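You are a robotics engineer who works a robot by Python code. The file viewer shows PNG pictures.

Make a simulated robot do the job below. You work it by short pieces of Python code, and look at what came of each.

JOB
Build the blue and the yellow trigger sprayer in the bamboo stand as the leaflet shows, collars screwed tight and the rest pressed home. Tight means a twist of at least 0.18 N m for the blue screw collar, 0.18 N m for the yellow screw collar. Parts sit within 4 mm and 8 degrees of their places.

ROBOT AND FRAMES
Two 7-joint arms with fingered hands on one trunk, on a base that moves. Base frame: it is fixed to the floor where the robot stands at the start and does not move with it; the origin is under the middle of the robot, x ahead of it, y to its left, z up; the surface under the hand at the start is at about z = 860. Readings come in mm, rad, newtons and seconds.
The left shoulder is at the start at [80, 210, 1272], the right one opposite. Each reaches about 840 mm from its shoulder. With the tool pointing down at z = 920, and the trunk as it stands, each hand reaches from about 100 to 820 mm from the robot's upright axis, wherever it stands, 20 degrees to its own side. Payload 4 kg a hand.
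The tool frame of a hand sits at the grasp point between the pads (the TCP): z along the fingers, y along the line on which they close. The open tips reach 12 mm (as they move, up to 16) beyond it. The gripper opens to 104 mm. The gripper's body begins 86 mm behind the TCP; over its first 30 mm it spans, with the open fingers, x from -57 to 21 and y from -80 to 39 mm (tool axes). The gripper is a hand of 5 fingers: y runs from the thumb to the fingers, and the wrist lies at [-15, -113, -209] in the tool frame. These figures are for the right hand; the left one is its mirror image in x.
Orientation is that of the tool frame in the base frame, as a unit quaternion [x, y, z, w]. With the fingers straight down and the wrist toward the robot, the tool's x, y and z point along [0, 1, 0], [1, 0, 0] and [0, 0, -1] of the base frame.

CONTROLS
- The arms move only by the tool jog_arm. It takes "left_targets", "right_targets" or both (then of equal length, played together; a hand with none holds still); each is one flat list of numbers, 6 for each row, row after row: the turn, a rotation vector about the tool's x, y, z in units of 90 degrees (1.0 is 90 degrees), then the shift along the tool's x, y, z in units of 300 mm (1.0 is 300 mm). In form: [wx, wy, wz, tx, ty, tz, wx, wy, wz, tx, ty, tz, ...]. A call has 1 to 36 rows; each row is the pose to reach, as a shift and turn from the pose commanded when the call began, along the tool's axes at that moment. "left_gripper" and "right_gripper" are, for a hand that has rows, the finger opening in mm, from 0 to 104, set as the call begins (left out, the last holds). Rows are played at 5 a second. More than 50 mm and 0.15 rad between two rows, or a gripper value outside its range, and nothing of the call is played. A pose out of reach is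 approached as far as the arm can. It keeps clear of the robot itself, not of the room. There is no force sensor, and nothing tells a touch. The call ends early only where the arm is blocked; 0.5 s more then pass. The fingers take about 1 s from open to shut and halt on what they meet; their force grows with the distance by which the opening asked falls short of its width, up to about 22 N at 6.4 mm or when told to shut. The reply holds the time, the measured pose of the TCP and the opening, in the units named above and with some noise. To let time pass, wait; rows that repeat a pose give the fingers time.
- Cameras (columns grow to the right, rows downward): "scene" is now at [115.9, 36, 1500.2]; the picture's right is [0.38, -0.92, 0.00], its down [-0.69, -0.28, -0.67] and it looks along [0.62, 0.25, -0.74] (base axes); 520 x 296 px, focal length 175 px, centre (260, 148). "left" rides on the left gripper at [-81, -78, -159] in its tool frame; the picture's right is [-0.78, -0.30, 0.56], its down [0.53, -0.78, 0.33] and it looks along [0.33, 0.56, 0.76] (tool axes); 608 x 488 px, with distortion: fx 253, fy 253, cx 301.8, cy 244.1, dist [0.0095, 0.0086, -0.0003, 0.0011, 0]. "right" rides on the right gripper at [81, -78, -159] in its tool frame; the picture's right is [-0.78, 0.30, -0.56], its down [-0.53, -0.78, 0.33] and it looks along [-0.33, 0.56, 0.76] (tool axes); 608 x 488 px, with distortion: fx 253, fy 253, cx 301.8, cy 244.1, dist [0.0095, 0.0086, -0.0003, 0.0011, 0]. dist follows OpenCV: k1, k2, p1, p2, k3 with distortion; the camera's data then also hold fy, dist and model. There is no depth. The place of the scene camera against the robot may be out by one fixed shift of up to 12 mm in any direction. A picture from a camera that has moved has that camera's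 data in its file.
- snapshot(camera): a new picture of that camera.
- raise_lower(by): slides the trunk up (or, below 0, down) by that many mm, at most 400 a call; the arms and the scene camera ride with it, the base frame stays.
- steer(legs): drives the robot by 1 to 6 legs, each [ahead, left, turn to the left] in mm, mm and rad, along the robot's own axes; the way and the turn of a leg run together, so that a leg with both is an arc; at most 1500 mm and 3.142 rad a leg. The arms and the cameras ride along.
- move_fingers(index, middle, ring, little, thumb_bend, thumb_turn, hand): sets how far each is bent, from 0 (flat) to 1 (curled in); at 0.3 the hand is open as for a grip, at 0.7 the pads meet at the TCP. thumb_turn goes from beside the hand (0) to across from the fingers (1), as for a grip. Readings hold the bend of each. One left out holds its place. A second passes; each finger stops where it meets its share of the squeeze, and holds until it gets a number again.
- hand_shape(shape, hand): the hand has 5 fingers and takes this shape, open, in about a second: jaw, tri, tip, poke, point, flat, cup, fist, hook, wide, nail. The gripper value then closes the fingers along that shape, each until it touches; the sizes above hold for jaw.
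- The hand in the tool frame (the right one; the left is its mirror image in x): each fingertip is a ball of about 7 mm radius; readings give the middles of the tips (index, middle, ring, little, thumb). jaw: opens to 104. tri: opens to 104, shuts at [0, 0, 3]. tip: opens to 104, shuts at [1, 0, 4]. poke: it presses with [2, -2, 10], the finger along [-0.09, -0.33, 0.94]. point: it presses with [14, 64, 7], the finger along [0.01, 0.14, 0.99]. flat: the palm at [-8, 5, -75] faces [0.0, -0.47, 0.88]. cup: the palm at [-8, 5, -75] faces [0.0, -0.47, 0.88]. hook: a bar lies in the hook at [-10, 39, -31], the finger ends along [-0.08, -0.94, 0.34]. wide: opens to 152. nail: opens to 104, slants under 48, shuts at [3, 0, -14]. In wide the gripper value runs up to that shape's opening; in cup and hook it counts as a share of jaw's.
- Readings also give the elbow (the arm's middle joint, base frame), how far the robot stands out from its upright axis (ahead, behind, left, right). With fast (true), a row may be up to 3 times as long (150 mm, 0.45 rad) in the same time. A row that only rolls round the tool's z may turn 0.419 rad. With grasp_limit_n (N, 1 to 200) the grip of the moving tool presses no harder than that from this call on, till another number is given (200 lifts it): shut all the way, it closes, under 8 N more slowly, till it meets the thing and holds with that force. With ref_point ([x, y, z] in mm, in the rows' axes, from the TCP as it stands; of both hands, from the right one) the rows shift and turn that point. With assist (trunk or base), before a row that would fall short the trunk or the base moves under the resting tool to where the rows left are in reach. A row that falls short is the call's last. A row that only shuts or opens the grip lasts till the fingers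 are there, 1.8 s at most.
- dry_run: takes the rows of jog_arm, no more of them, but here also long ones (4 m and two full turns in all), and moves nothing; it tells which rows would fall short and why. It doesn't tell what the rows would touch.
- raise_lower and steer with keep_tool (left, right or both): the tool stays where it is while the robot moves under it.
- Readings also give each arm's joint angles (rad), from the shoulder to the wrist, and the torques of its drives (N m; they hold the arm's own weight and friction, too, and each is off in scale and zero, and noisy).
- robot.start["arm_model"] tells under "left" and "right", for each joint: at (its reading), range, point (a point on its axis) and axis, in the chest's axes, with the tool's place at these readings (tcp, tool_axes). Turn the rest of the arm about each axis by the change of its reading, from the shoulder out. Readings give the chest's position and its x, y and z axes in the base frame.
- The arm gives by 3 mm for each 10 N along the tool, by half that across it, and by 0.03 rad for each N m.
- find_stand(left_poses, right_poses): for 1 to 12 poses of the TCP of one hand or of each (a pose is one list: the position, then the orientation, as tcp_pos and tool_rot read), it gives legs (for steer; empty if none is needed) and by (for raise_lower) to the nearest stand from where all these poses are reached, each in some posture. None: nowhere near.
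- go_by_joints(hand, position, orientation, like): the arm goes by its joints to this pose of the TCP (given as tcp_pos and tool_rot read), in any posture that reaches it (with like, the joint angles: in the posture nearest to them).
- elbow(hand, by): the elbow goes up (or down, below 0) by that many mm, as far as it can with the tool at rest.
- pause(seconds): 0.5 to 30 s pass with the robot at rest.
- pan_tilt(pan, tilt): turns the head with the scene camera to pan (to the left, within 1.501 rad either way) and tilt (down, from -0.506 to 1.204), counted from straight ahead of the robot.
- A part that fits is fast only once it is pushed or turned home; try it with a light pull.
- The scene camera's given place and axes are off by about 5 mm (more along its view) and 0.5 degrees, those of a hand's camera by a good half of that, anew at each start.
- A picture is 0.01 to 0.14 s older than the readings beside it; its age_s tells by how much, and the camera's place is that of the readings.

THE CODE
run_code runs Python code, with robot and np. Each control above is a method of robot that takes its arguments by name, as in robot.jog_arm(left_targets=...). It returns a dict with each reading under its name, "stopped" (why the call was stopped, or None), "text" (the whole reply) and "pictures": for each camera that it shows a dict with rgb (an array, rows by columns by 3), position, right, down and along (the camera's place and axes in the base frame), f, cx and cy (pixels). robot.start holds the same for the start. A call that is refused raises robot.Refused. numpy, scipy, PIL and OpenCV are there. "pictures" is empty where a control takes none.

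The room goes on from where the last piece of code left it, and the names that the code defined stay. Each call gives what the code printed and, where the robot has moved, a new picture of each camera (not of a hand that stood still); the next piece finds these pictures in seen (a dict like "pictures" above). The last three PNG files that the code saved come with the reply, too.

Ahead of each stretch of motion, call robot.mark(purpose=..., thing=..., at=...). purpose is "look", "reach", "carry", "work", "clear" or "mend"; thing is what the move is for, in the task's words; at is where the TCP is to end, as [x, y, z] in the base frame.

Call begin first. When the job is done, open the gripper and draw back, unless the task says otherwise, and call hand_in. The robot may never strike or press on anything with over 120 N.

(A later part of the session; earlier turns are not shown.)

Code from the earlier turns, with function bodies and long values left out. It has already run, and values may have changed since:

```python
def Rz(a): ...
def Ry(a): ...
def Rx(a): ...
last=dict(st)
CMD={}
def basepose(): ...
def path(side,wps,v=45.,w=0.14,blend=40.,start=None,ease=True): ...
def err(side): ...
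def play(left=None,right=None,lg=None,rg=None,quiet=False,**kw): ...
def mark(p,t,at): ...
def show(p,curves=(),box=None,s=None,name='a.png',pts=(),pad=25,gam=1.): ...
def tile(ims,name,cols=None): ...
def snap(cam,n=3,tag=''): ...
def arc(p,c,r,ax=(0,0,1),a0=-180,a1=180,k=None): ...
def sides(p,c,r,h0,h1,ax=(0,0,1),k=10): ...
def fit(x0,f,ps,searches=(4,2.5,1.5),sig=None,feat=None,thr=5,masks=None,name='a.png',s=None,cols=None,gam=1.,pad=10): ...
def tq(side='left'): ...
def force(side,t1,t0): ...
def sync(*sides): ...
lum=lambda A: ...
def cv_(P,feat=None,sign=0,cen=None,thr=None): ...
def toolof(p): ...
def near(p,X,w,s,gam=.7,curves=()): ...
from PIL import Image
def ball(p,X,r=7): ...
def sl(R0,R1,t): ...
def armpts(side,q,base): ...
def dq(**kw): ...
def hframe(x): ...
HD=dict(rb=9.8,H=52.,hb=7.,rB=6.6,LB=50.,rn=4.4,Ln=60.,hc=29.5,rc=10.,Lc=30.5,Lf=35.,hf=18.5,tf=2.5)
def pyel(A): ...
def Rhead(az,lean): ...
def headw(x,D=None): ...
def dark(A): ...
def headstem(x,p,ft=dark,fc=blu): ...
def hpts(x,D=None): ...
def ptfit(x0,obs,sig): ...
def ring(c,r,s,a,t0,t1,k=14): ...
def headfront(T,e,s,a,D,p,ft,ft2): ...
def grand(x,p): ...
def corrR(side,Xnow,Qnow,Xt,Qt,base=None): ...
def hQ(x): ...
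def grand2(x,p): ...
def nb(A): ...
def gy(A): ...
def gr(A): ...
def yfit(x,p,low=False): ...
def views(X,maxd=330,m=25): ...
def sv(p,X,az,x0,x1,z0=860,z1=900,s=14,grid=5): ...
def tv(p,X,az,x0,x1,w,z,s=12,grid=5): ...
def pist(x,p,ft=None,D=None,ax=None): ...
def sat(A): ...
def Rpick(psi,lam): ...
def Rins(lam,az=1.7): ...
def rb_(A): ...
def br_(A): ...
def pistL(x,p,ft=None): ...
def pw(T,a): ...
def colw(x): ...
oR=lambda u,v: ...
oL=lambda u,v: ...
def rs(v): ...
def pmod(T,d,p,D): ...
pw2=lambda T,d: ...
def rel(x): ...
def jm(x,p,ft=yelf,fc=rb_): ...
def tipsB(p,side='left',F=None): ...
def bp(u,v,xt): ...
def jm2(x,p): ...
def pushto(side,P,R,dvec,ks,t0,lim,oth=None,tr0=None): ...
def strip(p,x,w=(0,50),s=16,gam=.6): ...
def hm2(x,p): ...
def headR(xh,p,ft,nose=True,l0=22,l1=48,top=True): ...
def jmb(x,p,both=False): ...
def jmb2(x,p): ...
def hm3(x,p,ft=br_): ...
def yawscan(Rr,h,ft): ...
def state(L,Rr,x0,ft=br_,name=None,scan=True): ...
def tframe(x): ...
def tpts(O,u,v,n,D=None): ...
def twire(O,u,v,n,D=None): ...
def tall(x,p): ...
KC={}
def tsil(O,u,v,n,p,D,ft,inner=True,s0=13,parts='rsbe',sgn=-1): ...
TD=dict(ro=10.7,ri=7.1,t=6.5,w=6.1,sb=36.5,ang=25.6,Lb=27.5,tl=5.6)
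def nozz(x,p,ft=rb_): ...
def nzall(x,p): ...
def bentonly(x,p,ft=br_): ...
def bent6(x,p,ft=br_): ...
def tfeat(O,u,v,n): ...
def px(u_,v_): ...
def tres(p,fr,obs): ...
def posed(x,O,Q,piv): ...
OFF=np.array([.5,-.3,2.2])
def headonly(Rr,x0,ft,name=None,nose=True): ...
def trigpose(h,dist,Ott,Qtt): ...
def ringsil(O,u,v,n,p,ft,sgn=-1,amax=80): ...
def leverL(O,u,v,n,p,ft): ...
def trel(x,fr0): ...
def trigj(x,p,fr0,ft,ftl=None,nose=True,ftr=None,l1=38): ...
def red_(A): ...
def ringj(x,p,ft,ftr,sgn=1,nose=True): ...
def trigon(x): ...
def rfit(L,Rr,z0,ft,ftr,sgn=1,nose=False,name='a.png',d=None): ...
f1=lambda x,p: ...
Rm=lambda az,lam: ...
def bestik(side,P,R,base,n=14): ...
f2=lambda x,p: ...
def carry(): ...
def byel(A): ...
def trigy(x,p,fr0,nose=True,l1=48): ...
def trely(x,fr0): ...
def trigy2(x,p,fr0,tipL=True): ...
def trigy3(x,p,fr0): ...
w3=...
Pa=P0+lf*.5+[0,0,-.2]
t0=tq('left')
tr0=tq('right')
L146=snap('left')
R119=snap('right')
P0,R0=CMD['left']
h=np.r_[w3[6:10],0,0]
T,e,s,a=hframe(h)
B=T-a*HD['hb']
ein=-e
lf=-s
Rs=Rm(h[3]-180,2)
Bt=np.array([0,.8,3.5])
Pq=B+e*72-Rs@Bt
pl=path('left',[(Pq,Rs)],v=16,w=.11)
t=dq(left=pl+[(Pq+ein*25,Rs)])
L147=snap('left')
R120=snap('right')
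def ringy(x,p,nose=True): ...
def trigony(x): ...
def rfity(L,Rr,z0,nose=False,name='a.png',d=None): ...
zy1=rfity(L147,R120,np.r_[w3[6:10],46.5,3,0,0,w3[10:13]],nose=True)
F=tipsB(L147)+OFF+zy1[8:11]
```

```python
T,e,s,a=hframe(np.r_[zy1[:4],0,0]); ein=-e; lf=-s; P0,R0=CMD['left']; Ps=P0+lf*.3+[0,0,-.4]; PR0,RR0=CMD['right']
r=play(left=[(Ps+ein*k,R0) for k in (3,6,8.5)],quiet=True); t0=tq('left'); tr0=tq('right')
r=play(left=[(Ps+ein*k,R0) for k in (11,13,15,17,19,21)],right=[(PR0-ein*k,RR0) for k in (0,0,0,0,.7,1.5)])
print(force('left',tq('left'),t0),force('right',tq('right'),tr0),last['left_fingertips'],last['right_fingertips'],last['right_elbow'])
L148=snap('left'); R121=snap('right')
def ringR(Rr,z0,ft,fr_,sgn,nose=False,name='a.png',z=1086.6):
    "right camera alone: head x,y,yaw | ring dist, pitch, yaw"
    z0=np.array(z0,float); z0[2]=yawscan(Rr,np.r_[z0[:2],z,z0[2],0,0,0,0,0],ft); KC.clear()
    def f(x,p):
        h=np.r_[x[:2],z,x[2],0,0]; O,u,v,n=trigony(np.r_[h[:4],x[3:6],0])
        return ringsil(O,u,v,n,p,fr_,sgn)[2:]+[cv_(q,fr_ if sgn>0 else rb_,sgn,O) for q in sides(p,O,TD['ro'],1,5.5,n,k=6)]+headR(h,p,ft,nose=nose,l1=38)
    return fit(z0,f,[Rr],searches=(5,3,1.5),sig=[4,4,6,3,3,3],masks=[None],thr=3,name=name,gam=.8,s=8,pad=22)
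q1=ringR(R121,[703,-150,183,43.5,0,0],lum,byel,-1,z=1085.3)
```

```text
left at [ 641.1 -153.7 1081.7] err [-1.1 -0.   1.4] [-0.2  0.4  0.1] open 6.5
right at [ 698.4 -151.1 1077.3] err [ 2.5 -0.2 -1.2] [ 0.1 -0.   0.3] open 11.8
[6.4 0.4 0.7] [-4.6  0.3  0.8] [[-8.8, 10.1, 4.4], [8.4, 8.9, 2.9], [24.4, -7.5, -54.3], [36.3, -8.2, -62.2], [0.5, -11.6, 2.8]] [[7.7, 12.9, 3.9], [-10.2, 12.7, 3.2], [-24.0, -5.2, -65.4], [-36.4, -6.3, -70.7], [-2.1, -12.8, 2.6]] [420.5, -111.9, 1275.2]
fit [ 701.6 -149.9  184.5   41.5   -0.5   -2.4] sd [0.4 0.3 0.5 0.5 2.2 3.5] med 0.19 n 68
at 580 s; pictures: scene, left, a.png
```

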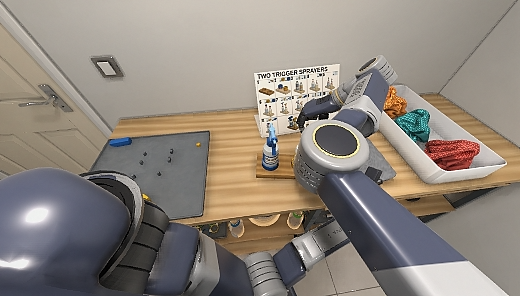

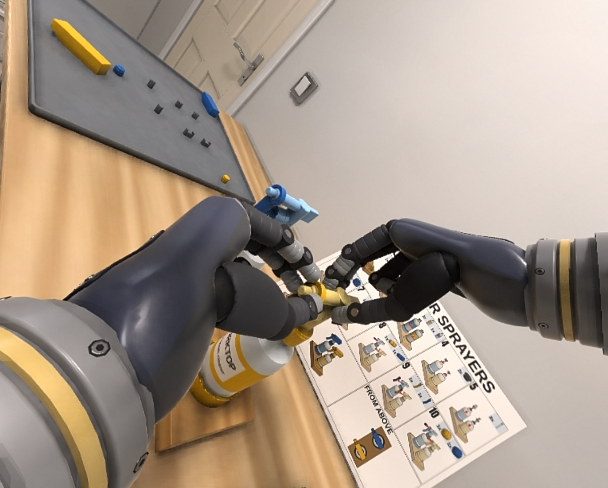

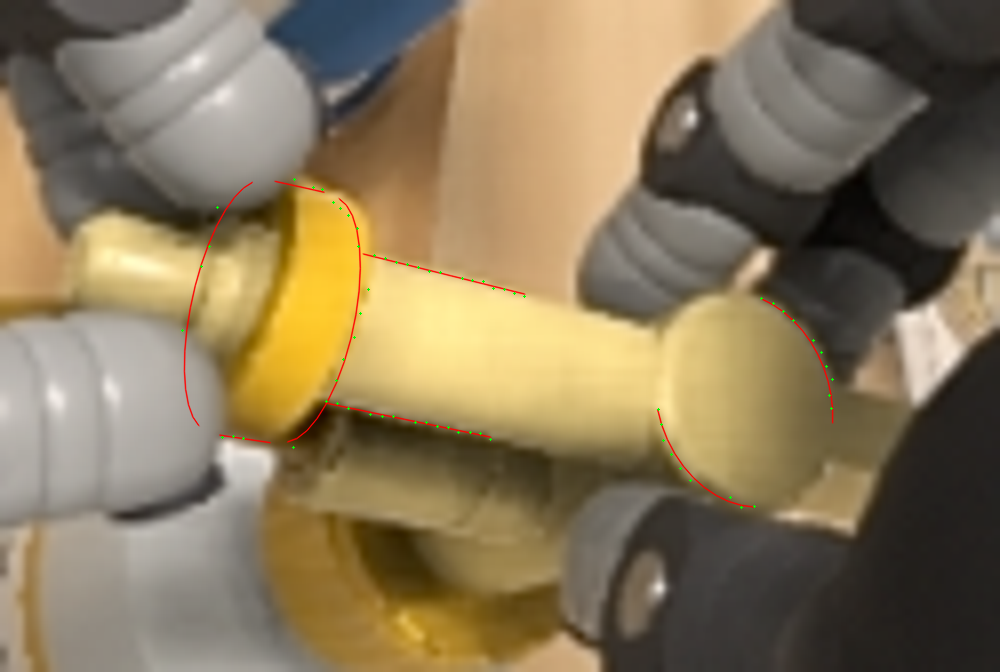

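```python
def ringR2(Rr,z0,ft,fr_,z=1085.3,name='a.png',sgn=-1):
    def f(x,p):
        h=np.r_[x[:2],z,x[2],0,0]; O,u,v,n=trigony(np.r_[h[:4],x[3:6],0]); T,e,s,a=hframe(h); B=T-a*HD['hb']; mid=O+n*3.25
        return [cv_(arc(p,O,10.5,n,a0=-80,a1=80),fr_,sgn,mid+n*30),cv_(arc(p,O+n*6.5,10.5,n,a0=-50,a1=75),lum,-1,mid-n*30),cv_(arc(p,B+e*(HD['Ln']-.2),HD['rn']-.6,e,a0=110,a1=250,k=6),lum,-1,B+e*55)]+headR(h,p,ft,nose=False,l1=36)
    return fit(z0,f,[Rr],searches=(4,2.5,1.5),sig=[4,4,6,3,8,5],masks=[None],thr=3,name=name,gam=.8,s=9,pad=15)
q2=ringR2(R121,[701.6,-149.9,184.5,41,-6,0],lum,byel)
O,u,v,n=trigony(np.r_[q2[:2],1085.3,q2[2],q2[3:6],0]); 
Image.fromarray(near(L148,O-OFF-zy1[8:11]+[10,0,-8],40,11)).save('b.png')
```

```text
fit [ 701.4 -149.9  184.7   40.     4.7    6.4] sd [0.3 0.3 0.6 0.7 3.8 2.4] med 0.16 n 78
at 580 s; pictures: a.png, b.png
```

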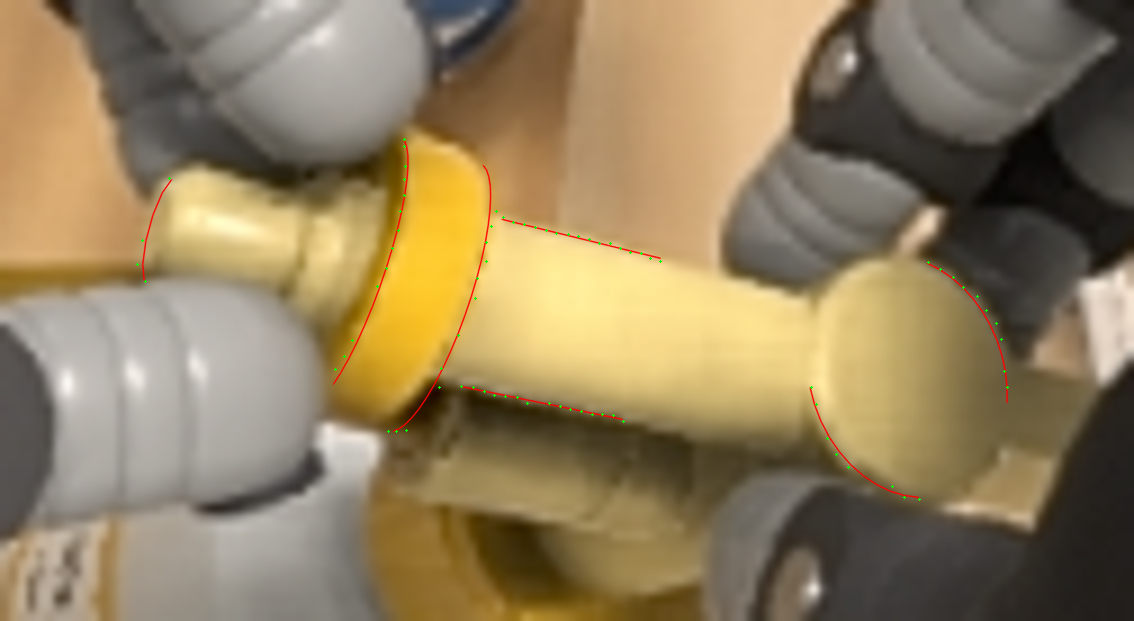

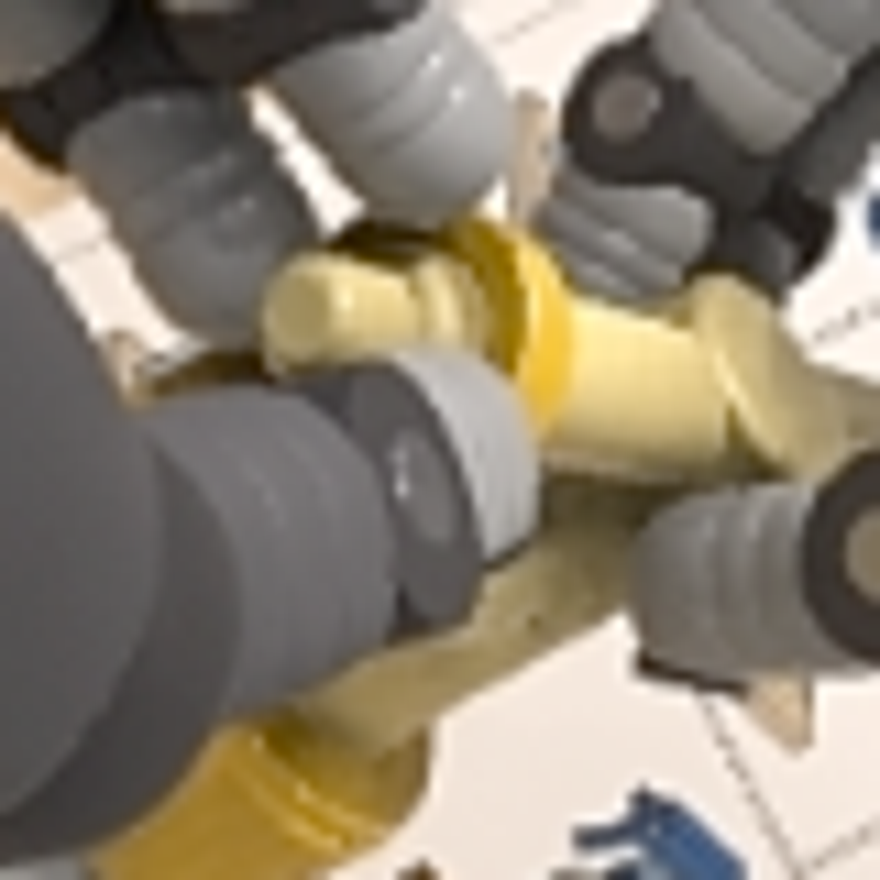

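```python
PL2=CMD['left'][0]; Rs2=Rm(zy1[3]-180,-1)
Pq=Ps+ein*3.5
r=play(left=[(PL2-ein*4,R0),(PL2-ein*11,R0),(Pq,R0)],right=[(PR0-ein*k,RR0) for k in (.7,0,0)],quiet=True)
R122=snap('right')
Pq2=Pq+[0,0,-21.5]+lf*.9
r=play(left=path('left',[(Pq2,Rs2)],v=9,ease=False),lg=1); print(last['left_fingertips'])
L149=snap('left'); R123=snap('right')
q3=ringR2(R123,[700.5,-150,183,41,-6,0],lum,byel,name=None)
h=np.r_[q3[:2],1085.3,q3[2],0,0]; T,e,s,a=hframe(h); B=T-a*HD['hb']
offR=OFF+zy1[8:11]+[-2,.5,0]; F=tipsB(L149)+offR; print(((F-B)@np.c_[-e,-s,a])[[0,1,4]])
fr_=trigony(np.r_[h[:4],q3[3:6],0])
tile([show(R123,[ball(R123,f) for f in F[[0,1,4]]]+twire(*fr_),pad=12,s=8,name=None,gam=.8),near(L149,B+e*45-offR-[0,0,10],45,8)],'a.png')
```

```text
left at [ 625.4 -152.9 1071.4] err [ 0.8  0.7 12.6] [-0.4  1.8 -0.5] open 0.0
[[-8.6, 4.0, 3.4], [8.9, 3.5, 4.5], [24.4, -7.5, -54.3], [36.3, -8.2, -62.2], [-0.2, -7.4, 3.1]]
fit [ 700.4 -149.8  182.9   39.7    8.5    5.7] sd [0.5 0.3 0.6 0.6 2.6 1.8] med 0.14 n 83
[[-69.9   5.3  -0.5]
 [-69.    4.7 -18. ]
 [-70.5  -6.1  -8.9]]
at 582 s; pictures: scene, left, a.png
```

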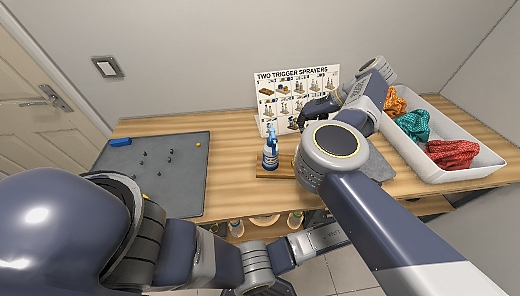

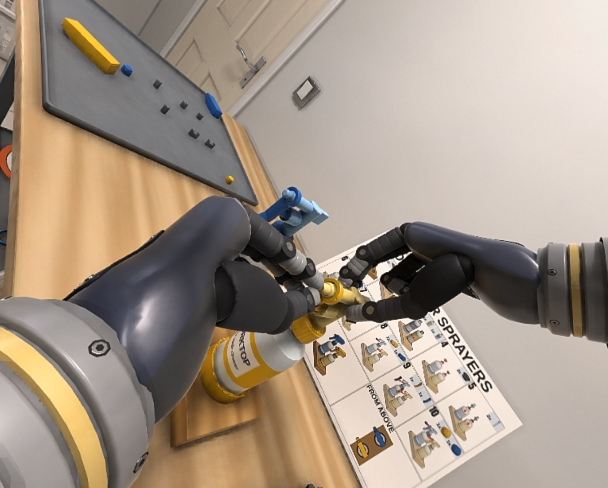

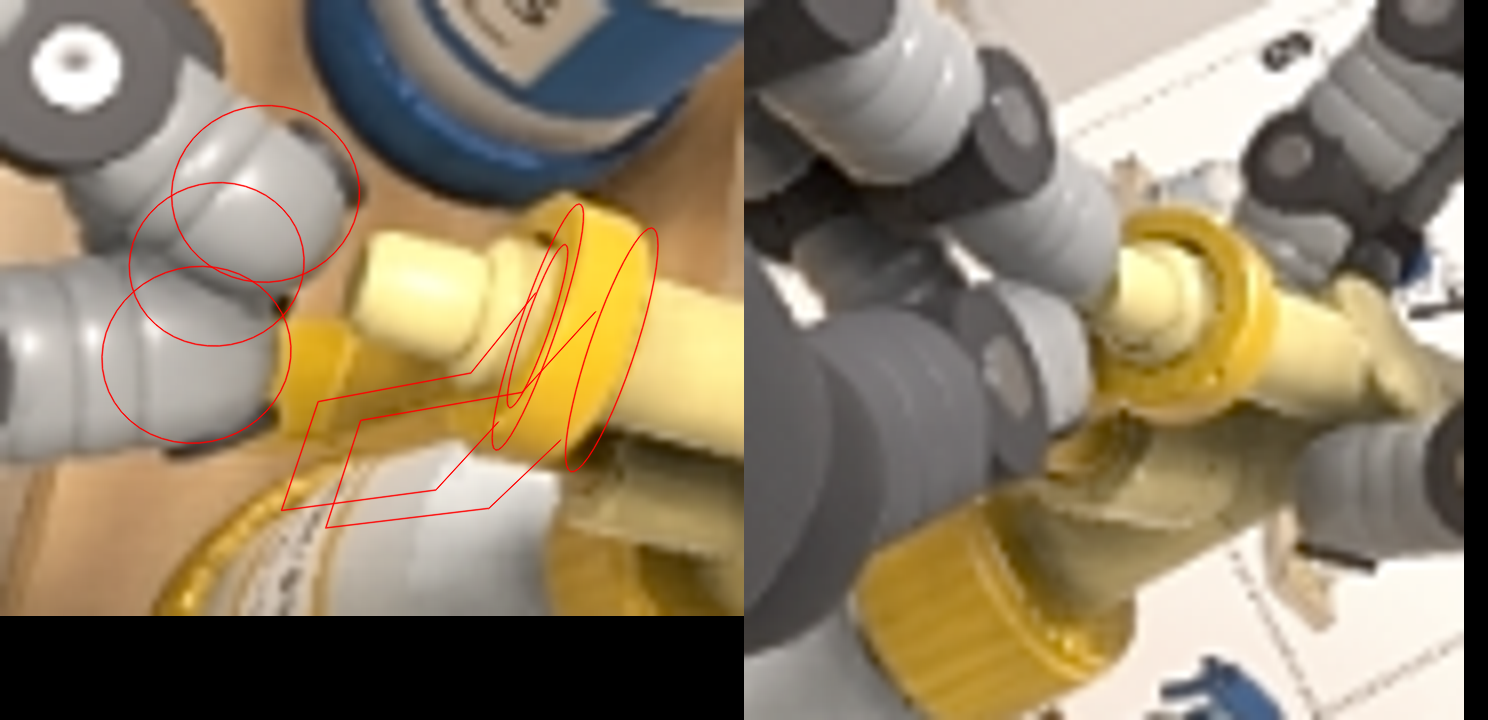

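```python
print(r['text']); print(dq(left=[CMD['left']]))
```

```text
t: 582.1
left_tcp_pos: [625.4, -152.9, 1071.4]
left_tool_rot: [-0.015, 0.712, 0.011, 0.702]
left_opening: 0.0
left_shape: tri
left_bend: [0.69, 0.71, 0.95, 0.96, 0.7, 1.0]
left_fingertips: [[-8.6, 4.0, 3.4], [8.9, 3.5, 4.5], [24.4, -7.5, -54.3], [36.3, -8.2, -62.2], [-0.2, -7.4, 3.1]]
left_joint angles: [-1.065, 0.607, 0.173, 1.094, -1.698, -1.885, 3.014]
left_joint torques: [-1.36, 12.1, -1.15, 6.03, -1.03, 0.23, -0.22]
left_elbow: [306.0, -0.1, 1004.0]
left hand out of reach, approached as far as the arm can: row 2 (row 2: joint 7 at its end (1 is at the shoulder); short by 4.0 mm and 0.017 rad)
right_tcp_pos: [698.8, -150.8, 1077.2]
right_tool_rot: [0.119, 0.993, 0.001, -0.002]
right_opening: 11.8
right_shape: tri
right_bend: [0.66, 0.66, 1.0, 1.0, 0.65, 1.0]
right_fingertips: [[7.7, 12.9, 3.9], [-10.2, 12.7, 3.2], [-24.0, -5.2, -65.4], [-36.4, -6.3, -70.7], [-0.7, -14.3, 1.9]]
right_joint angles: [-0.702, 1.62, 1.557, 0.874, -0.962, -1.74, -1.728]
right_joint torques: [1.03, 18.33, -3.07, 0.92, 0.55, -0.17, -0.07]
right_elbow: [422.5, -112.7, 1277.5]
left joints allow a turn about the tool's z of: [2.618, 0.0]
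trunk travel left (down, up): [-636.0, 204.0]
robot x, y, heading: [142.4, -23.9, -0.287]
stands out: [632.0, 270.0, 300.0, 301.0]
chest position: [144.5, -26.0, 1261.5]
chest axes: [[0.9577, -0.2879, -0.003], [0.2879, 0.9577, -0.0001], [0.0029, -0.0008, 1.0]]
head pan, tilt: [0.391, 0.836]
every row is in reach
at 582 s; pictures: scene
```

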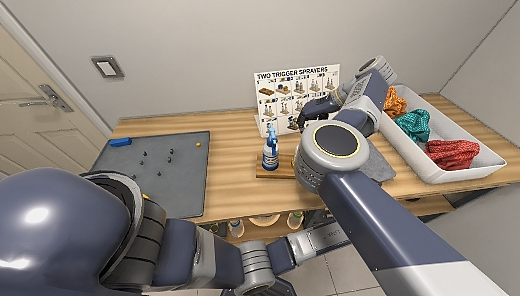

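```python
_play0=play
def play(*a,**k):
    r=_play0(*a,**k)
    if 'out of reach' in r['text']:
        print([l for l in r['text'].split('\n') if 'out of reach' in l]); sync(*[s for s in ('left','right') if k.get(s)]); raise RuntimeError('fell short')
    return r
sync('left'); P0,R0=CMD['left']; print(P0)
Bm=tipsB(L149); Bm=(Bm[0]+Bm[1])/4+Bm[4]/2
for roll,pit in ((0,2),(-4,0),(-7,0),(4,0),(-7,-1)):
    Rq=Rm(182.9-180,pit)@Rz(roll); Pq2=P0+[0,0,-13]+lf*.2
    print(roll,pit,dq(left=[(P0+[0,0,-4],sl(R0,Rq,.6)),(Pq2,Rq),(Pq2+ein*12,Rq),(Pq2+ein*25,Rq)])[:150])
```

```text
[ 625.4 -152.9 1071.4]
0 2 left hand would fall short: row 2, 3, 4 (row 2: joint 7 at its end (1 is at the shoulder); short by 6.0 mm and 0.0 rad; another posture of the arm rea
-4 0 left hand would fall short: row 1, 2, 3, 4 (row 1: joint 7 at its end (1 is at the shoulder); short by 3.0 mm and 0.035 rad; another posture of the ar
-7 0 left hand would fall short: row 1, 2, 3, 4 (row 1: joint 7 at its end (1 is at the shoulder); short by 4.0 mm and 0.07 rad; another posture of the arm
4 0 left hand would fall short: row 3, 4 (row 3: joint 7 at its end (1 is at the shoulder); short by 7.0 mm and 0.0 rad; another posture of the arm reache
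-7 -1 left hand would fall short: row 1, 2, 3, 4 (row 1: joint 6, 7 at its end (1 is at the shoulder); short by 3.0 mm and 0.07 rad; another posture of the
at 582 s; pictures: scene
```

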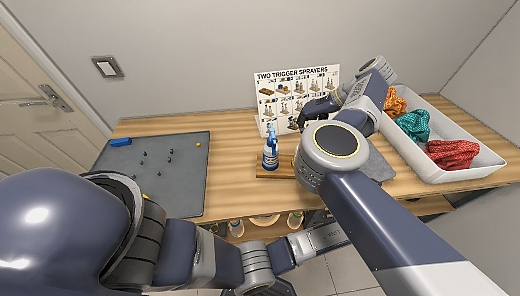

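```python
for roll,pit,az in ((7,0,2.9),(10,0,2.9),(5,4,2.9),(0,8,2.9),(0,0,-4),(4,0,-3),(0,0,10)):
    Rq=Rm(az,pit)@Rz(roll); Pq2=P0+[0,0,-13]+lf*.2
    print(roll,pit,az,dq(left=[(P0+[0,0,-4],sl(R0,Rq,.6)),(Pq2,Rq),(Pq2+ein*12,Rq),(Pq2+ein*25,Rq)])[:110])
```

```text
7 0 2.9 every row is in reach
10 0 2.9 every row is in reach
5 4 2.9 every row is in reach
0 8 2.9 every row is in reach
0 0 -4 left hand would fall short: row 3, 4 (row 3: joint 7 at its end (1 is at the shoulder); short by 9.0 mm and 0.
4 0 -3 every row is in reach
0 0 10 left hand would fall short: row 1, 2, 3, 4 (row 1: joint 6, 7 at its end (1 is at the shoulder); short by 3.0
at 582 s; pictures: scene
```

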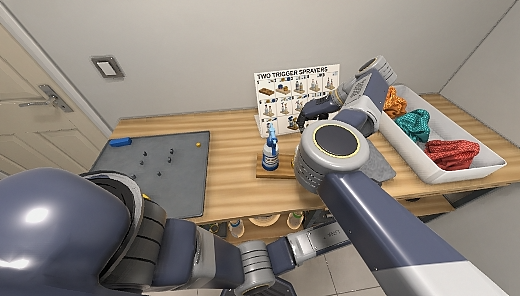

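```python
Rq=Rm(2.9,1)@Rz(8); Pq2=P0+[0,0,-12.5]+lf*.3
r=play(left=[(P0+[0,0,-3],sl(R0,Rq,.6)),(P0+[0,0,-9]+ein*1,Rq),(Pq2+ein*4,Rq),(Pq2+ein*7,Rq)]); print(last['left_fingertips'])
L150=snap('left'); R124=snap('right')
F=tipsB(L150)+offR; print(((F-B)@np.c_[-e,-s,a])[[0,1,4]])
fr_=trigony(np.r_[h[:4],40.6,-7,5,0])
tile([show(R124,[ball(R124,f) for f in F[[0,1,4]]]+twire(*fr_),pad=12,s=8,name=None,gam=.8),show(R122,twire(*fr_),pad=12,s=8,name=None,gam=.8),near(L150,B+e*45-offR-[0,0,10],45,7,curves=twire(fr_[0]-offR,*fr_[1:]))],'a.png',3)
```

```text
left at [ 631.2 -154.  1058.4] err [-1.2 -1.7 -0.5] [ 0.1 -0.1  0.3] open 0.0
[[-8.9, 2.1, 4.2], [8.6, 2.0, 3.9], [24.8, -5.0, -64.6], [37.1, -6.2, -70.0], [0.0, -3.8, 1.9]]
[[-62.7   1.  -12.7]
 [-63.2   3.4 -30. ]
 [-65.1  -3.6 -22.3]]
at 584 s; pictures: scene, left
```

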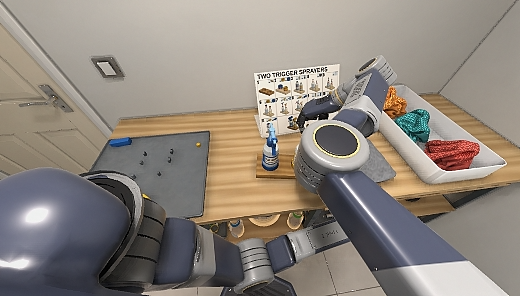

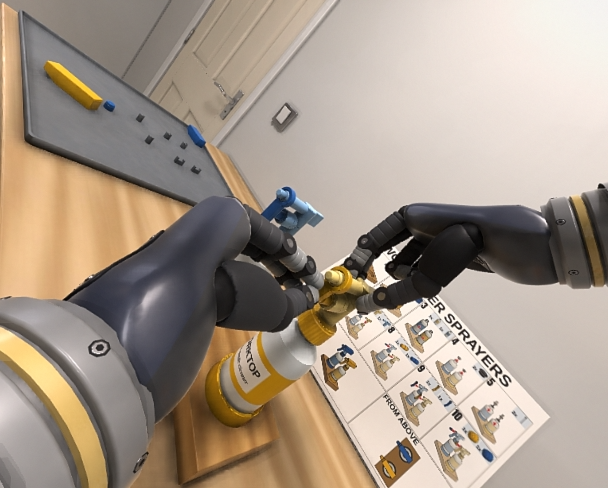

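View /workdir/runs/start0/a.png

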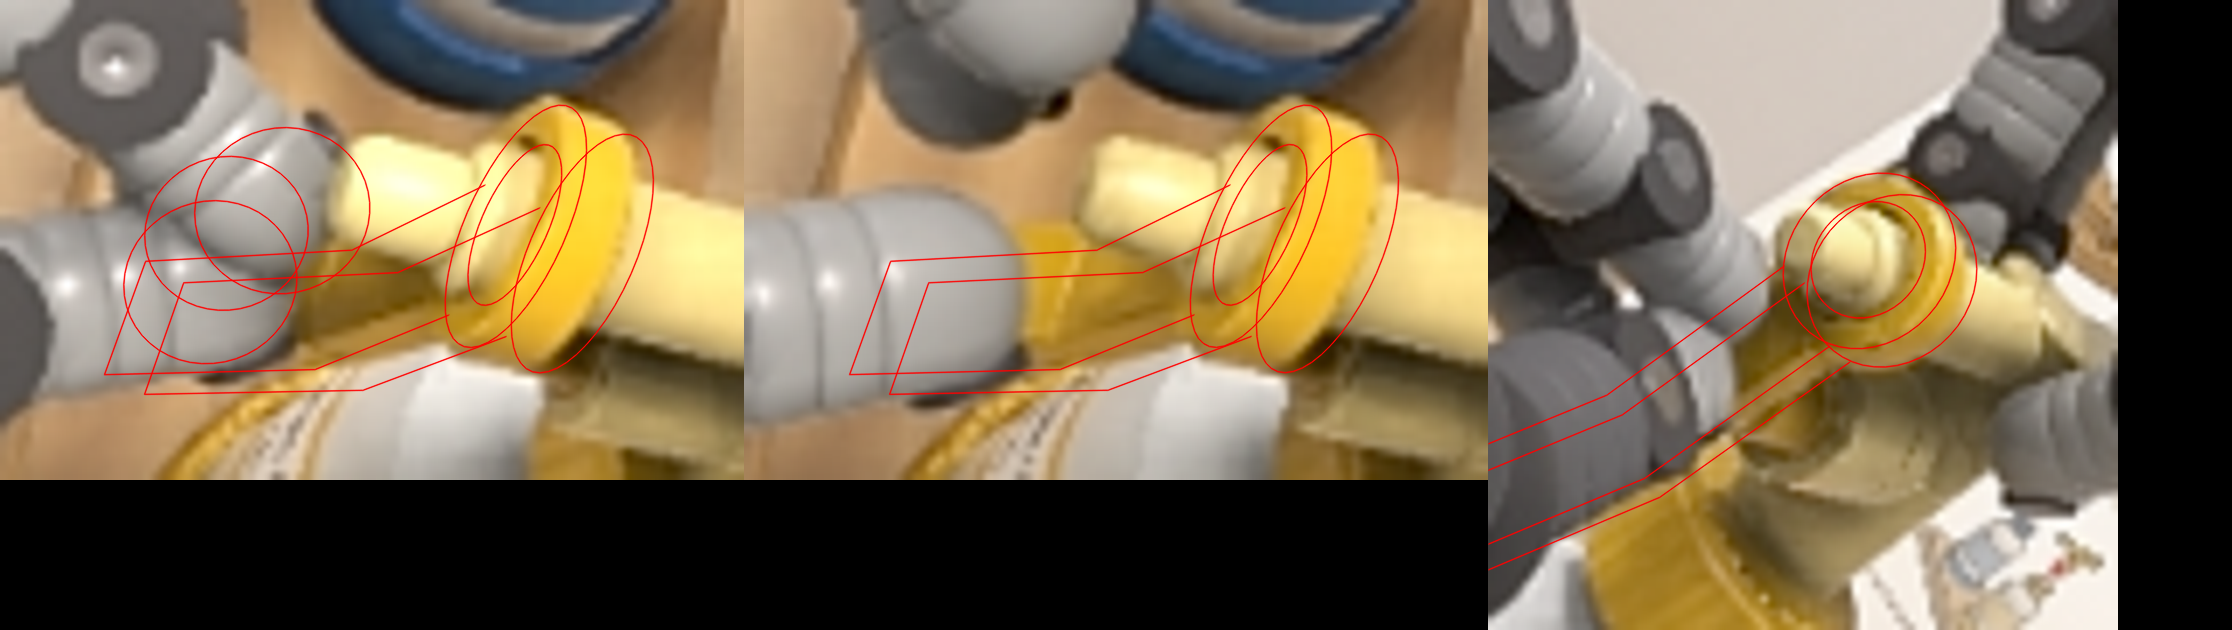

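```python
Ps=CMD['left'][0]+lf*1.3; t0=tq('left'); tr0=tq('right')
r=play(left=[(Ps+ein*k,Rq) for k in (2,4,6,8,10,12)],right=[(PR0-ein*k,RR0) for k in (0,0,0,.6,1.3,2)])
print(force('left',tq('left'),t0),force('right',tq('right'),tr0),last['left_fingertips'],last['right_fingertips'])
L151=snap('left'); R125=snap('right')
q4=ringR2(R125,[702,-150,184,43,0,0],lum,byel,name=None)
h4=np.r_[q4[:2],1085.3,q4[2],0,0]; fr_=trigony(np.r_[h4[:4],43.6,0,0,0])
tile([show(R125,twire(*fr_)+headw(h4)[2:4],pad=12,s=8,name=None,gam=.8),near(L151,B+e*45-offR-[0,0,10],45,7,curves=twire(fr_[0]-offR,*fr_[1:]))],'a.png',2)
```

```text
left at [ 640.  -151.9 1059.1] err [-4.3 -1.5  0.2] [ 0.1 -0.3  0.2] open 0.0
right at [ 699.5 -150.6 1078.7] err [4.1 0.3 0.2] [ 0.1 -0.4  0.3] open 11.9
[16.7  0.4  0.3] [-8.9  0.1 -1.5] [[-9.3, 2.2, 2.7], [8.9, 1.4, 3.1], [25.2, -4.6, -64.7], [37.1, -6.2, -70.0], [0.2, -5.0, 3.5]] [[7.7, 12.9, 3.9], [-10.2, 12.7, 3.2], [-24.0, -5.2, -65.4], [-36.4, -6.3, -70.7], [-2.0, -12.5, 2.6]]
fit [ 702.7 -149.1  184.9   45.1   -4.4    2. ] sd [0.3 0.3 0.7 0.6 2.9 2.2] med 0.18 n 86
at 585 s; pictures: scene, left, a.png
```

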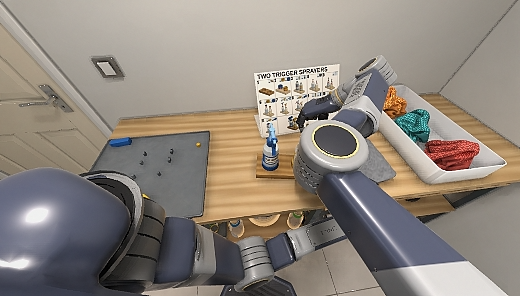

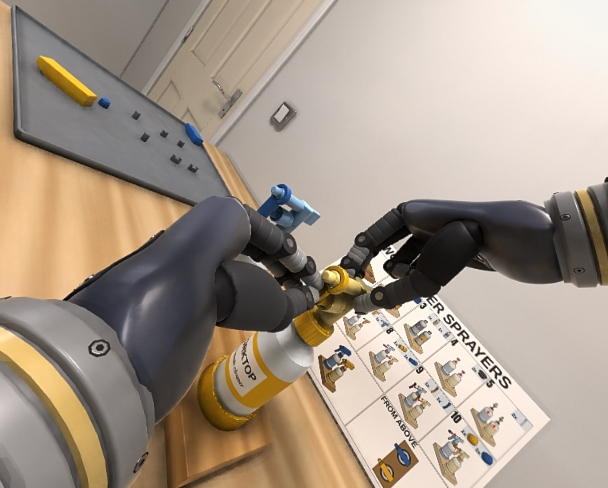

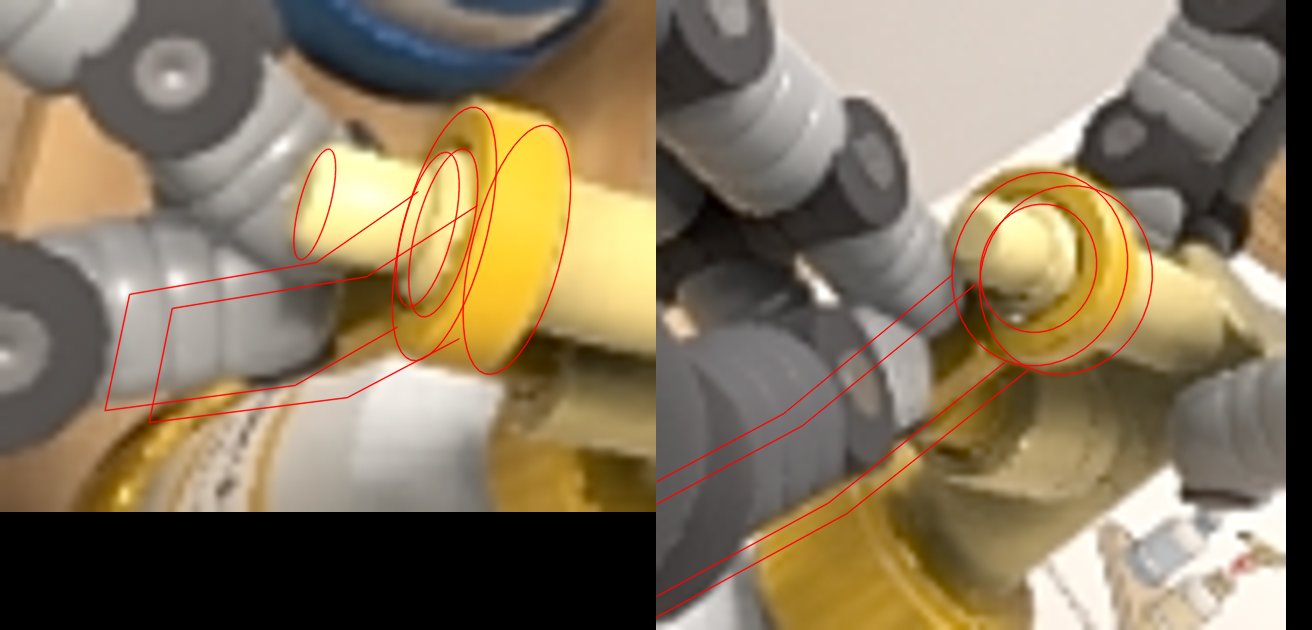

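```python
r=play(left=[(Ps+ein*13.5,Rq)],right=[(PR0-ein*3.5,RR0)])
print(force('left',tq('left'),t0),force('right',tq('right'),tr0),last['right_fingertips'])
r=play(left=[(Ps+ein*k,Rq) for k in (11,7,1,-6)],right=[(PR0-ein*k,RR0) for k in (2,.7,0,0)],quiet=True)
Rs3=Rm(2.9,4)@Rz(4); Pq3=Ps-ein*7+[0,0,21]-lf*1.5
r=play(left=path('left',[(Pq3,Rs3)],v=9,ease=False),lg=33); print(last['left_fingertips'])
L152=snap('left'); R126=snap('right')
q5=ringR(R126,[700,-150,183,44,0,0],lum,byel,-1,z=1085.3,nose=True,name=None)
h5=np.r_[q5[:2],1085.3,q5[2],0,0]; fr_=trigony(np.r_[h5[:4],43.8,0,0,0]); T,e,s,a=hframe(h5); B=T-a*HD['hb']
F=tipsB(L152)+offR; print(((F-B)@np.c_[-e,-s,a])[[0,1,4]])
tile([show(R126,twire(*fr_)+headw(h5)[2:4]+[ball(R126,f) for f in F[[0,1,4]]],pad=8,s=7,name=None,gam=.8),near(L152,B+e*45-offR-[0,0,10],45,7,curves=twire(fr_[0]-offR,*fr_[1:]))],'a.png',2)
```

```text
left at [ 640.4 -151.7 1059.2] err [-5.4 -1.3  0.3] [ 0.2 -0.4  0.5] open 0.0
right at [ 699.2 -150.9 1078.6] err [5.3 0.1 0.1] [ 0.  -0.6  0.2] open 12.1
[18.6  1.4 -0.6] [-11.9  -0.1  -0.8] [[7.7, 12.9, 3.9], [-10.2, 14.0, 2.9], [-24.0, -5.2, -65.4], [-36.4, -6.3, -70.7], [-2.4, -13.6, 2.9]]
left at [ 624.7 -153.4 1080.3] err [-0.7 -0.6  0.4] [0.5 0.1 0.1] open 31.3
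[[-9.5, 23.1, 4.6], [8.6, 23.2, 3.9], [25.1, -6.5, -54.5], [35.6, -7.9, -62.3], [0.5, -24.9, 3.6]]
fit [ 700.2 -149.5  181.7   43.1    4.8   -0.2] sd [0.4 0.2 0.4 0.4 1.6 1.4] med 0.2 n 83
[[-68.6  22.5   9.9]
 [-70.7  24.   -8. ]
 [-69.6 -24.6  -3.7]]
at 588 s; pictures: scene, left, a.png
```

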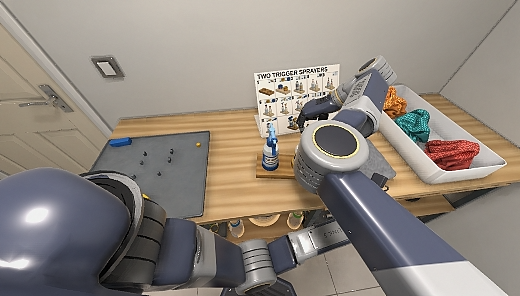

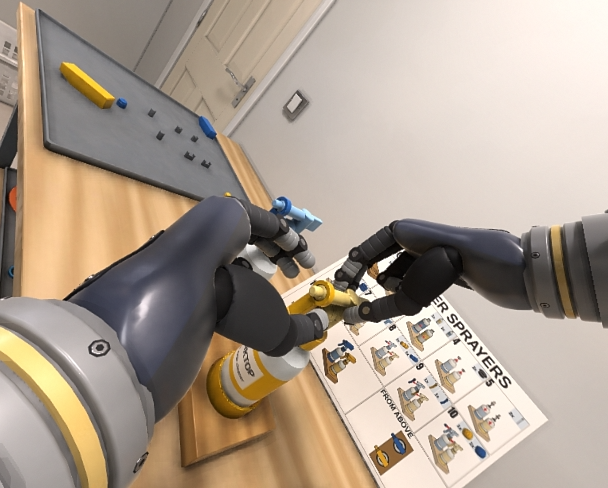

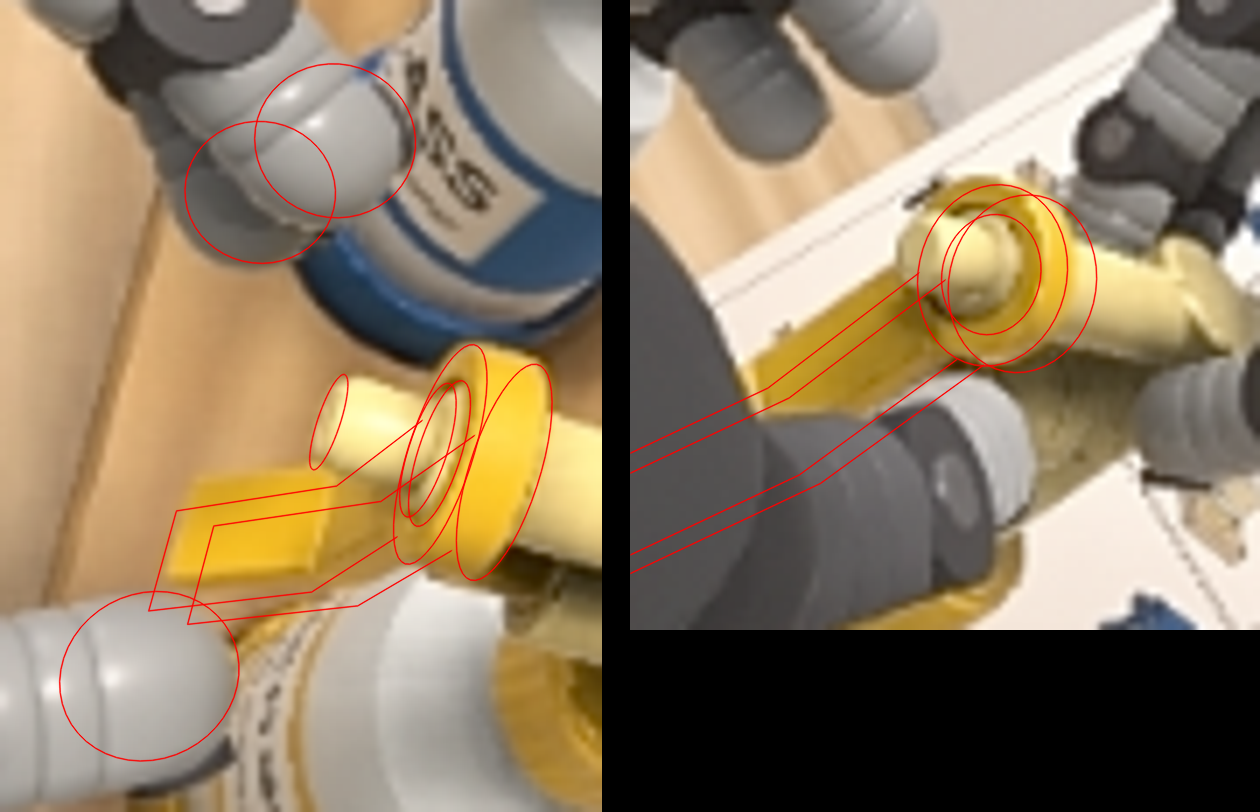

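```python
P0,R0=CMD['left']; Pq=P0-e*22.3-s*.8*-1*0+lf*.8+[0,0,1.0]
r=play(left=[(P0+(Pq-P0)*t,R0) for t in (.2,.5,.8,1)],quiet=True)
r=play(left=[(Pq,R0)],lg=0,grasp_limit_n=6); print(last['left_fingertips'])
R127=snap('right'); L153=snap('left'); t0=tq('left'); tr0=tq('right')
r=play(left=[(Pq+e*k,R0) for k in (2,4,5)]); print(last['left_fingertips'],force('left',tq('left'),t0),force('right',tq('right'),tr0))
R128=snap('right'); L154=snap('left')
tile([near(p,B+e*38,52,7) for p in (R127,R128)],'a.png')
```

```text
left at [ 647.1 -152.1 1079.3] err [-0.5 -0.8 -1.6] [ 0.5 -0.   0.1] open 15.0
[[-8.6, 13.0, 4.4], [8.9, 15.0, 2.7], [25.1, -7.2, -56.9], [35.8, -7.6, -63.6], [-0.6, -15.0, 3.0]]
left at [ 643.2 -151.7 1080.8] err [ 0.5 -0.2 -0.1] [ 0.4 -0.   0.2] open 12.9
[[-9.1, 11.5, 3.7], [8.5, 15.2, 4.1], [24.7, -5.0, -63.8], [35.5, -4.9, -69.0], [-0.6, -15.0, 3.0]] [-4.5 -0.2 -0.3] [ 2.7 -0.7  0.1]
at 591 s; pictures: scene, left, a.png
```

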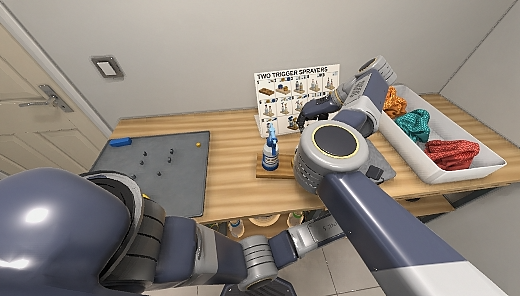

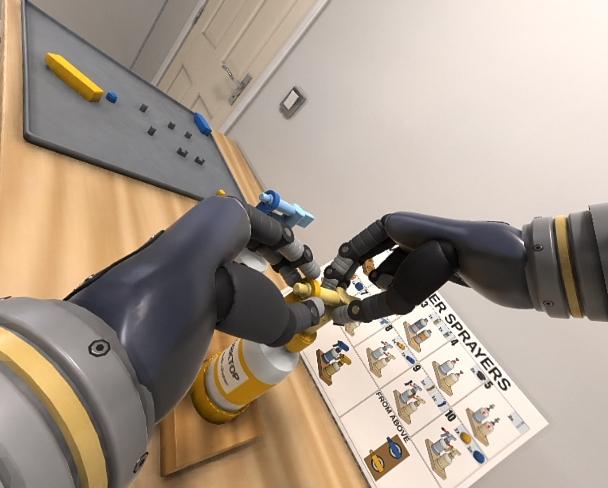

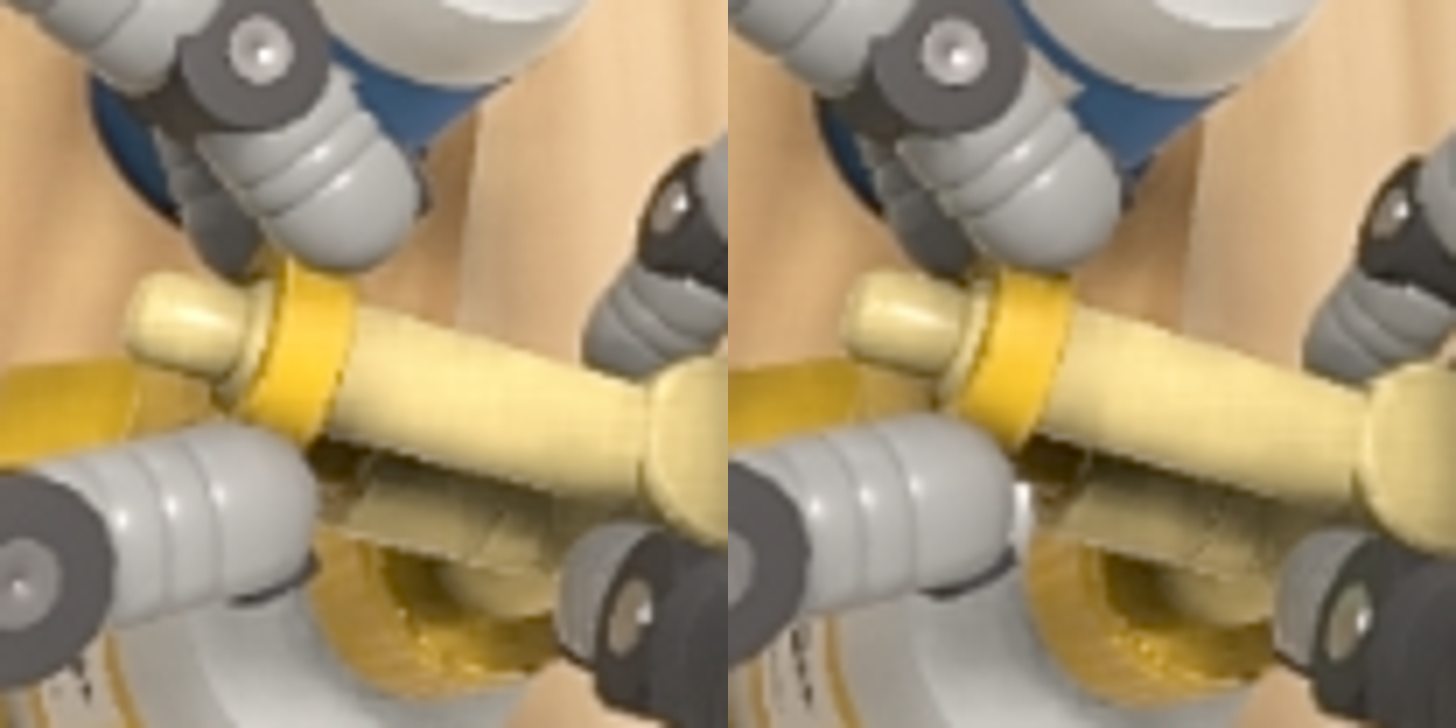

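```python
P0,R0=CMD['left']
mark('clear','yellow trigger',P0+e*60)
r=play(left=[(P0,R0),(P0,R0)]+[(P0+e*k,R0) for k in (6,20,40,60)],lg=36,quiet=True)
Rn=Rpick(25,0); Xn=np.array([784.7,320.6,865.5]); Pn=Xn+[0,0,8.2]-Rn@np.array([0,.6,3.6])
pl=path('left',[((565,-70,1075),sl(R0,Rn,.1)),((600,80,1050),sl(R0,Rn,.45)),((700,240,990),sl(R0,Rn,.9)),(Pn+[0,0,40],Rn,35)])
t=dq(left=pl); print(len(pl),t)
assert t=='every row is in reach'
mark('reach','yellow nozzle',Pn)
r=play(left=pl,lg=40); print(last['left_joint angles'])
L155=snap('left'); R129=snap('right')
xn2=fit([784.7,320.6,8.9,8.2,15.5],nozz,[L155],searches=(4,2,1.2),sig=[4,4,.1,.3,.5],masks=[None],thr=3,name='a.png',gam=.8,pad=25)
```

```text
18 every row is in reach
left at [780.3 323.4 919.9] err [-3.9  3.1  2.6] [0.4 0.2 0.2] open 40.7
[0.089, 0.709, 0.855, 1.403, -0.384, -1.237, -0.255]
fit [785.6 319.9   8.8   8.1  14.4] sd [0.2 0.4 0.3 0.3 1.1] med 0.08 n 38
at 598 s; pictures: scene, left, a.png
```

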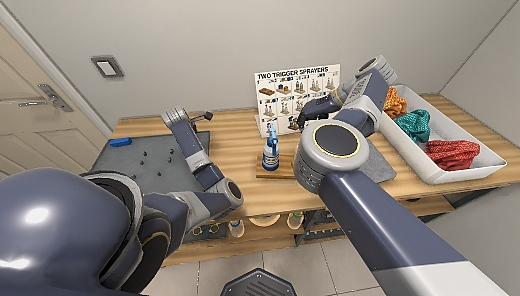

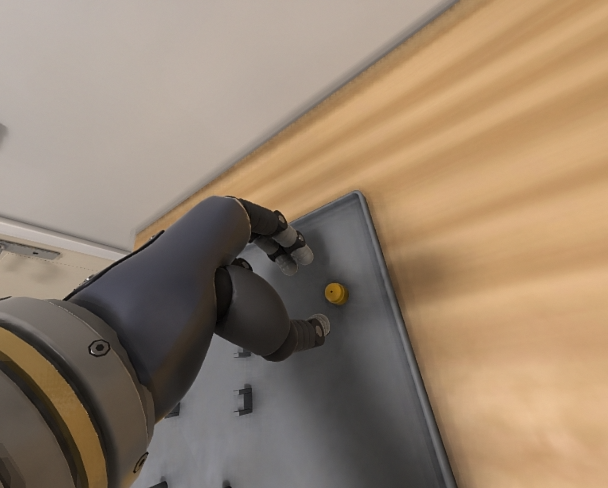

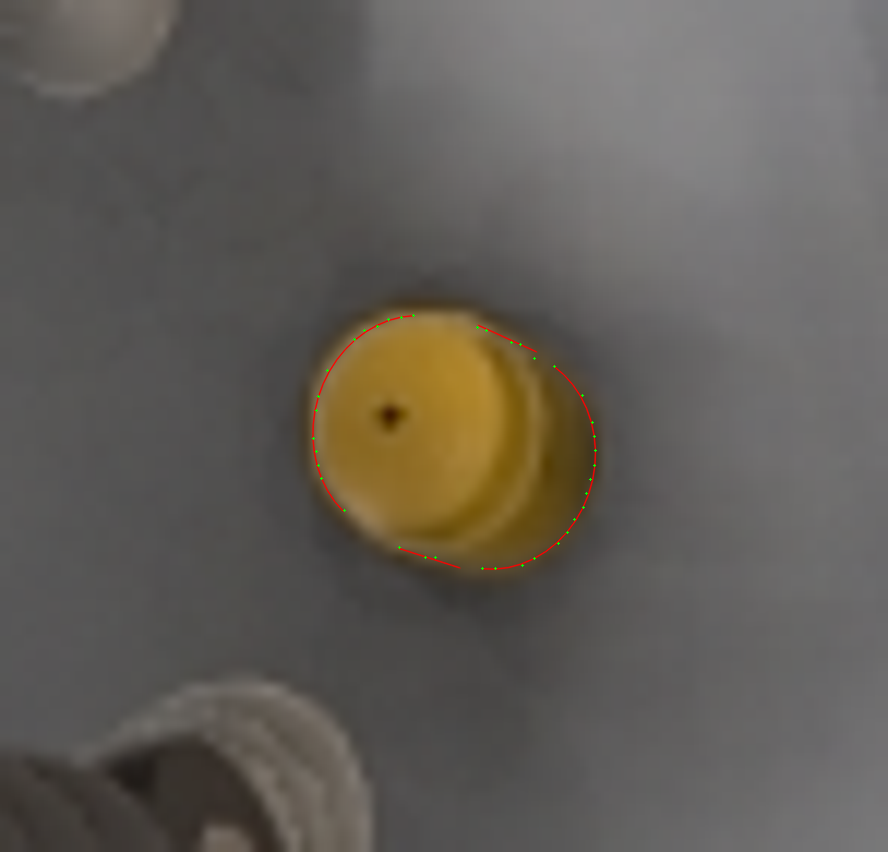

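```python
print(toolof(L155)[0],CMD['left'][0],last['left_elbow'],last['left_joint torques'],last['right_elbow'],err('right'))
print([l for l in r['text'].split('\n') if 'left' in l and ':' in l][-3:])
print(np.round(armpts('left',np.array(last['left_joint angles']),basepose())))
```

```text
[780.6 323.8 919.1] [784.2 320.3 917.3] [457.6, 99.3, 1028.3] [-0.67, 11.55, -3.66, 6.31, 0.04, 0.9, -0.09] [422.8, -109.2, 1277.8] (array([ 1.8,  1.6, -0.3]), array([0. , 0.1, 0.2]))
['left_elbow: [457.6, 99.3, 1028.3]', "left joints allow a turn about the tool's z of: [1.92, -1.92]", 'trunk travel left (down, up): [-636.0, 204.0]']
[[ 281.  155. 1332.]
 [ 281.  155. 1262.]
 [ 338.  144. 1194.]
 [ 460.  104. 1026.]
 [ 520.  167. 1071.]
 [ 670.  292. 1131.]
 [ 708.  311. 1076.]]
at 598 s; pictures: none, as the robot has not moved
```

```python
sync('left'); P0,R0=CMD['left']
Xn=np.array([*xn2[:2],865.5]); Pn=Xn+[0,0,7.9]-Rn@np.array([0,-.2,3.7])+(P0-toolof(L155)[0])*.5
r=play(left=path('left',[(Pn+[0,0,14],Rn,14),(Pn,Rn,6)],blend=8),lg=30); print(last['left_fingertips'])
L156=snap('left')
def nozz2(x,p,ft=rb_):
    c=np.array([x[0],x[1],865.5]); m=c+[0,0,8]
    return [cv_(q,ft,-1,m) for q in sides(p,c,8.8,2,11,k=6)]+[cv_(arc(p,c+[0,0,.5],8.5,a0=-20,a1=75),ft,-1,m),cv_(arc(p,c+[0,0,14.6],8.1,a0=110,a1=250),ft,-1,m)]
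xn3=fit(xn2[:2],nozz2,[L156],searches=(3,2,1.2),sig=[4,4],masks=[None],thr=3,name='a.png',gam=.8,pad=25)
print(((tipsB(L156)-[*xn3,865.5])@Rn*[1,1,-1])[[0,1,4]])
```

```text
left at [788.3 316.9 877.7] err [ 2.7 -2.8  0.2] [-0.3  0.   0.2] open 31.5
[[-9.3, 22.0, 4.7], [8.8, 21.6, 4.6], [25.7, -7.0, -56.4], [36.4, -8.1, -62.0], [-0.4, -23.7, 2.9]]
fit [785.6 319.5] sd [0.2 0.2] med 0.12 n 33
[[-12.8  22.1   7.5]
 [  5.3  21.6   7.5]
 [ -4.1 -23.7   9.3]]
at 601 s; pictures: scene, left, a.png
```

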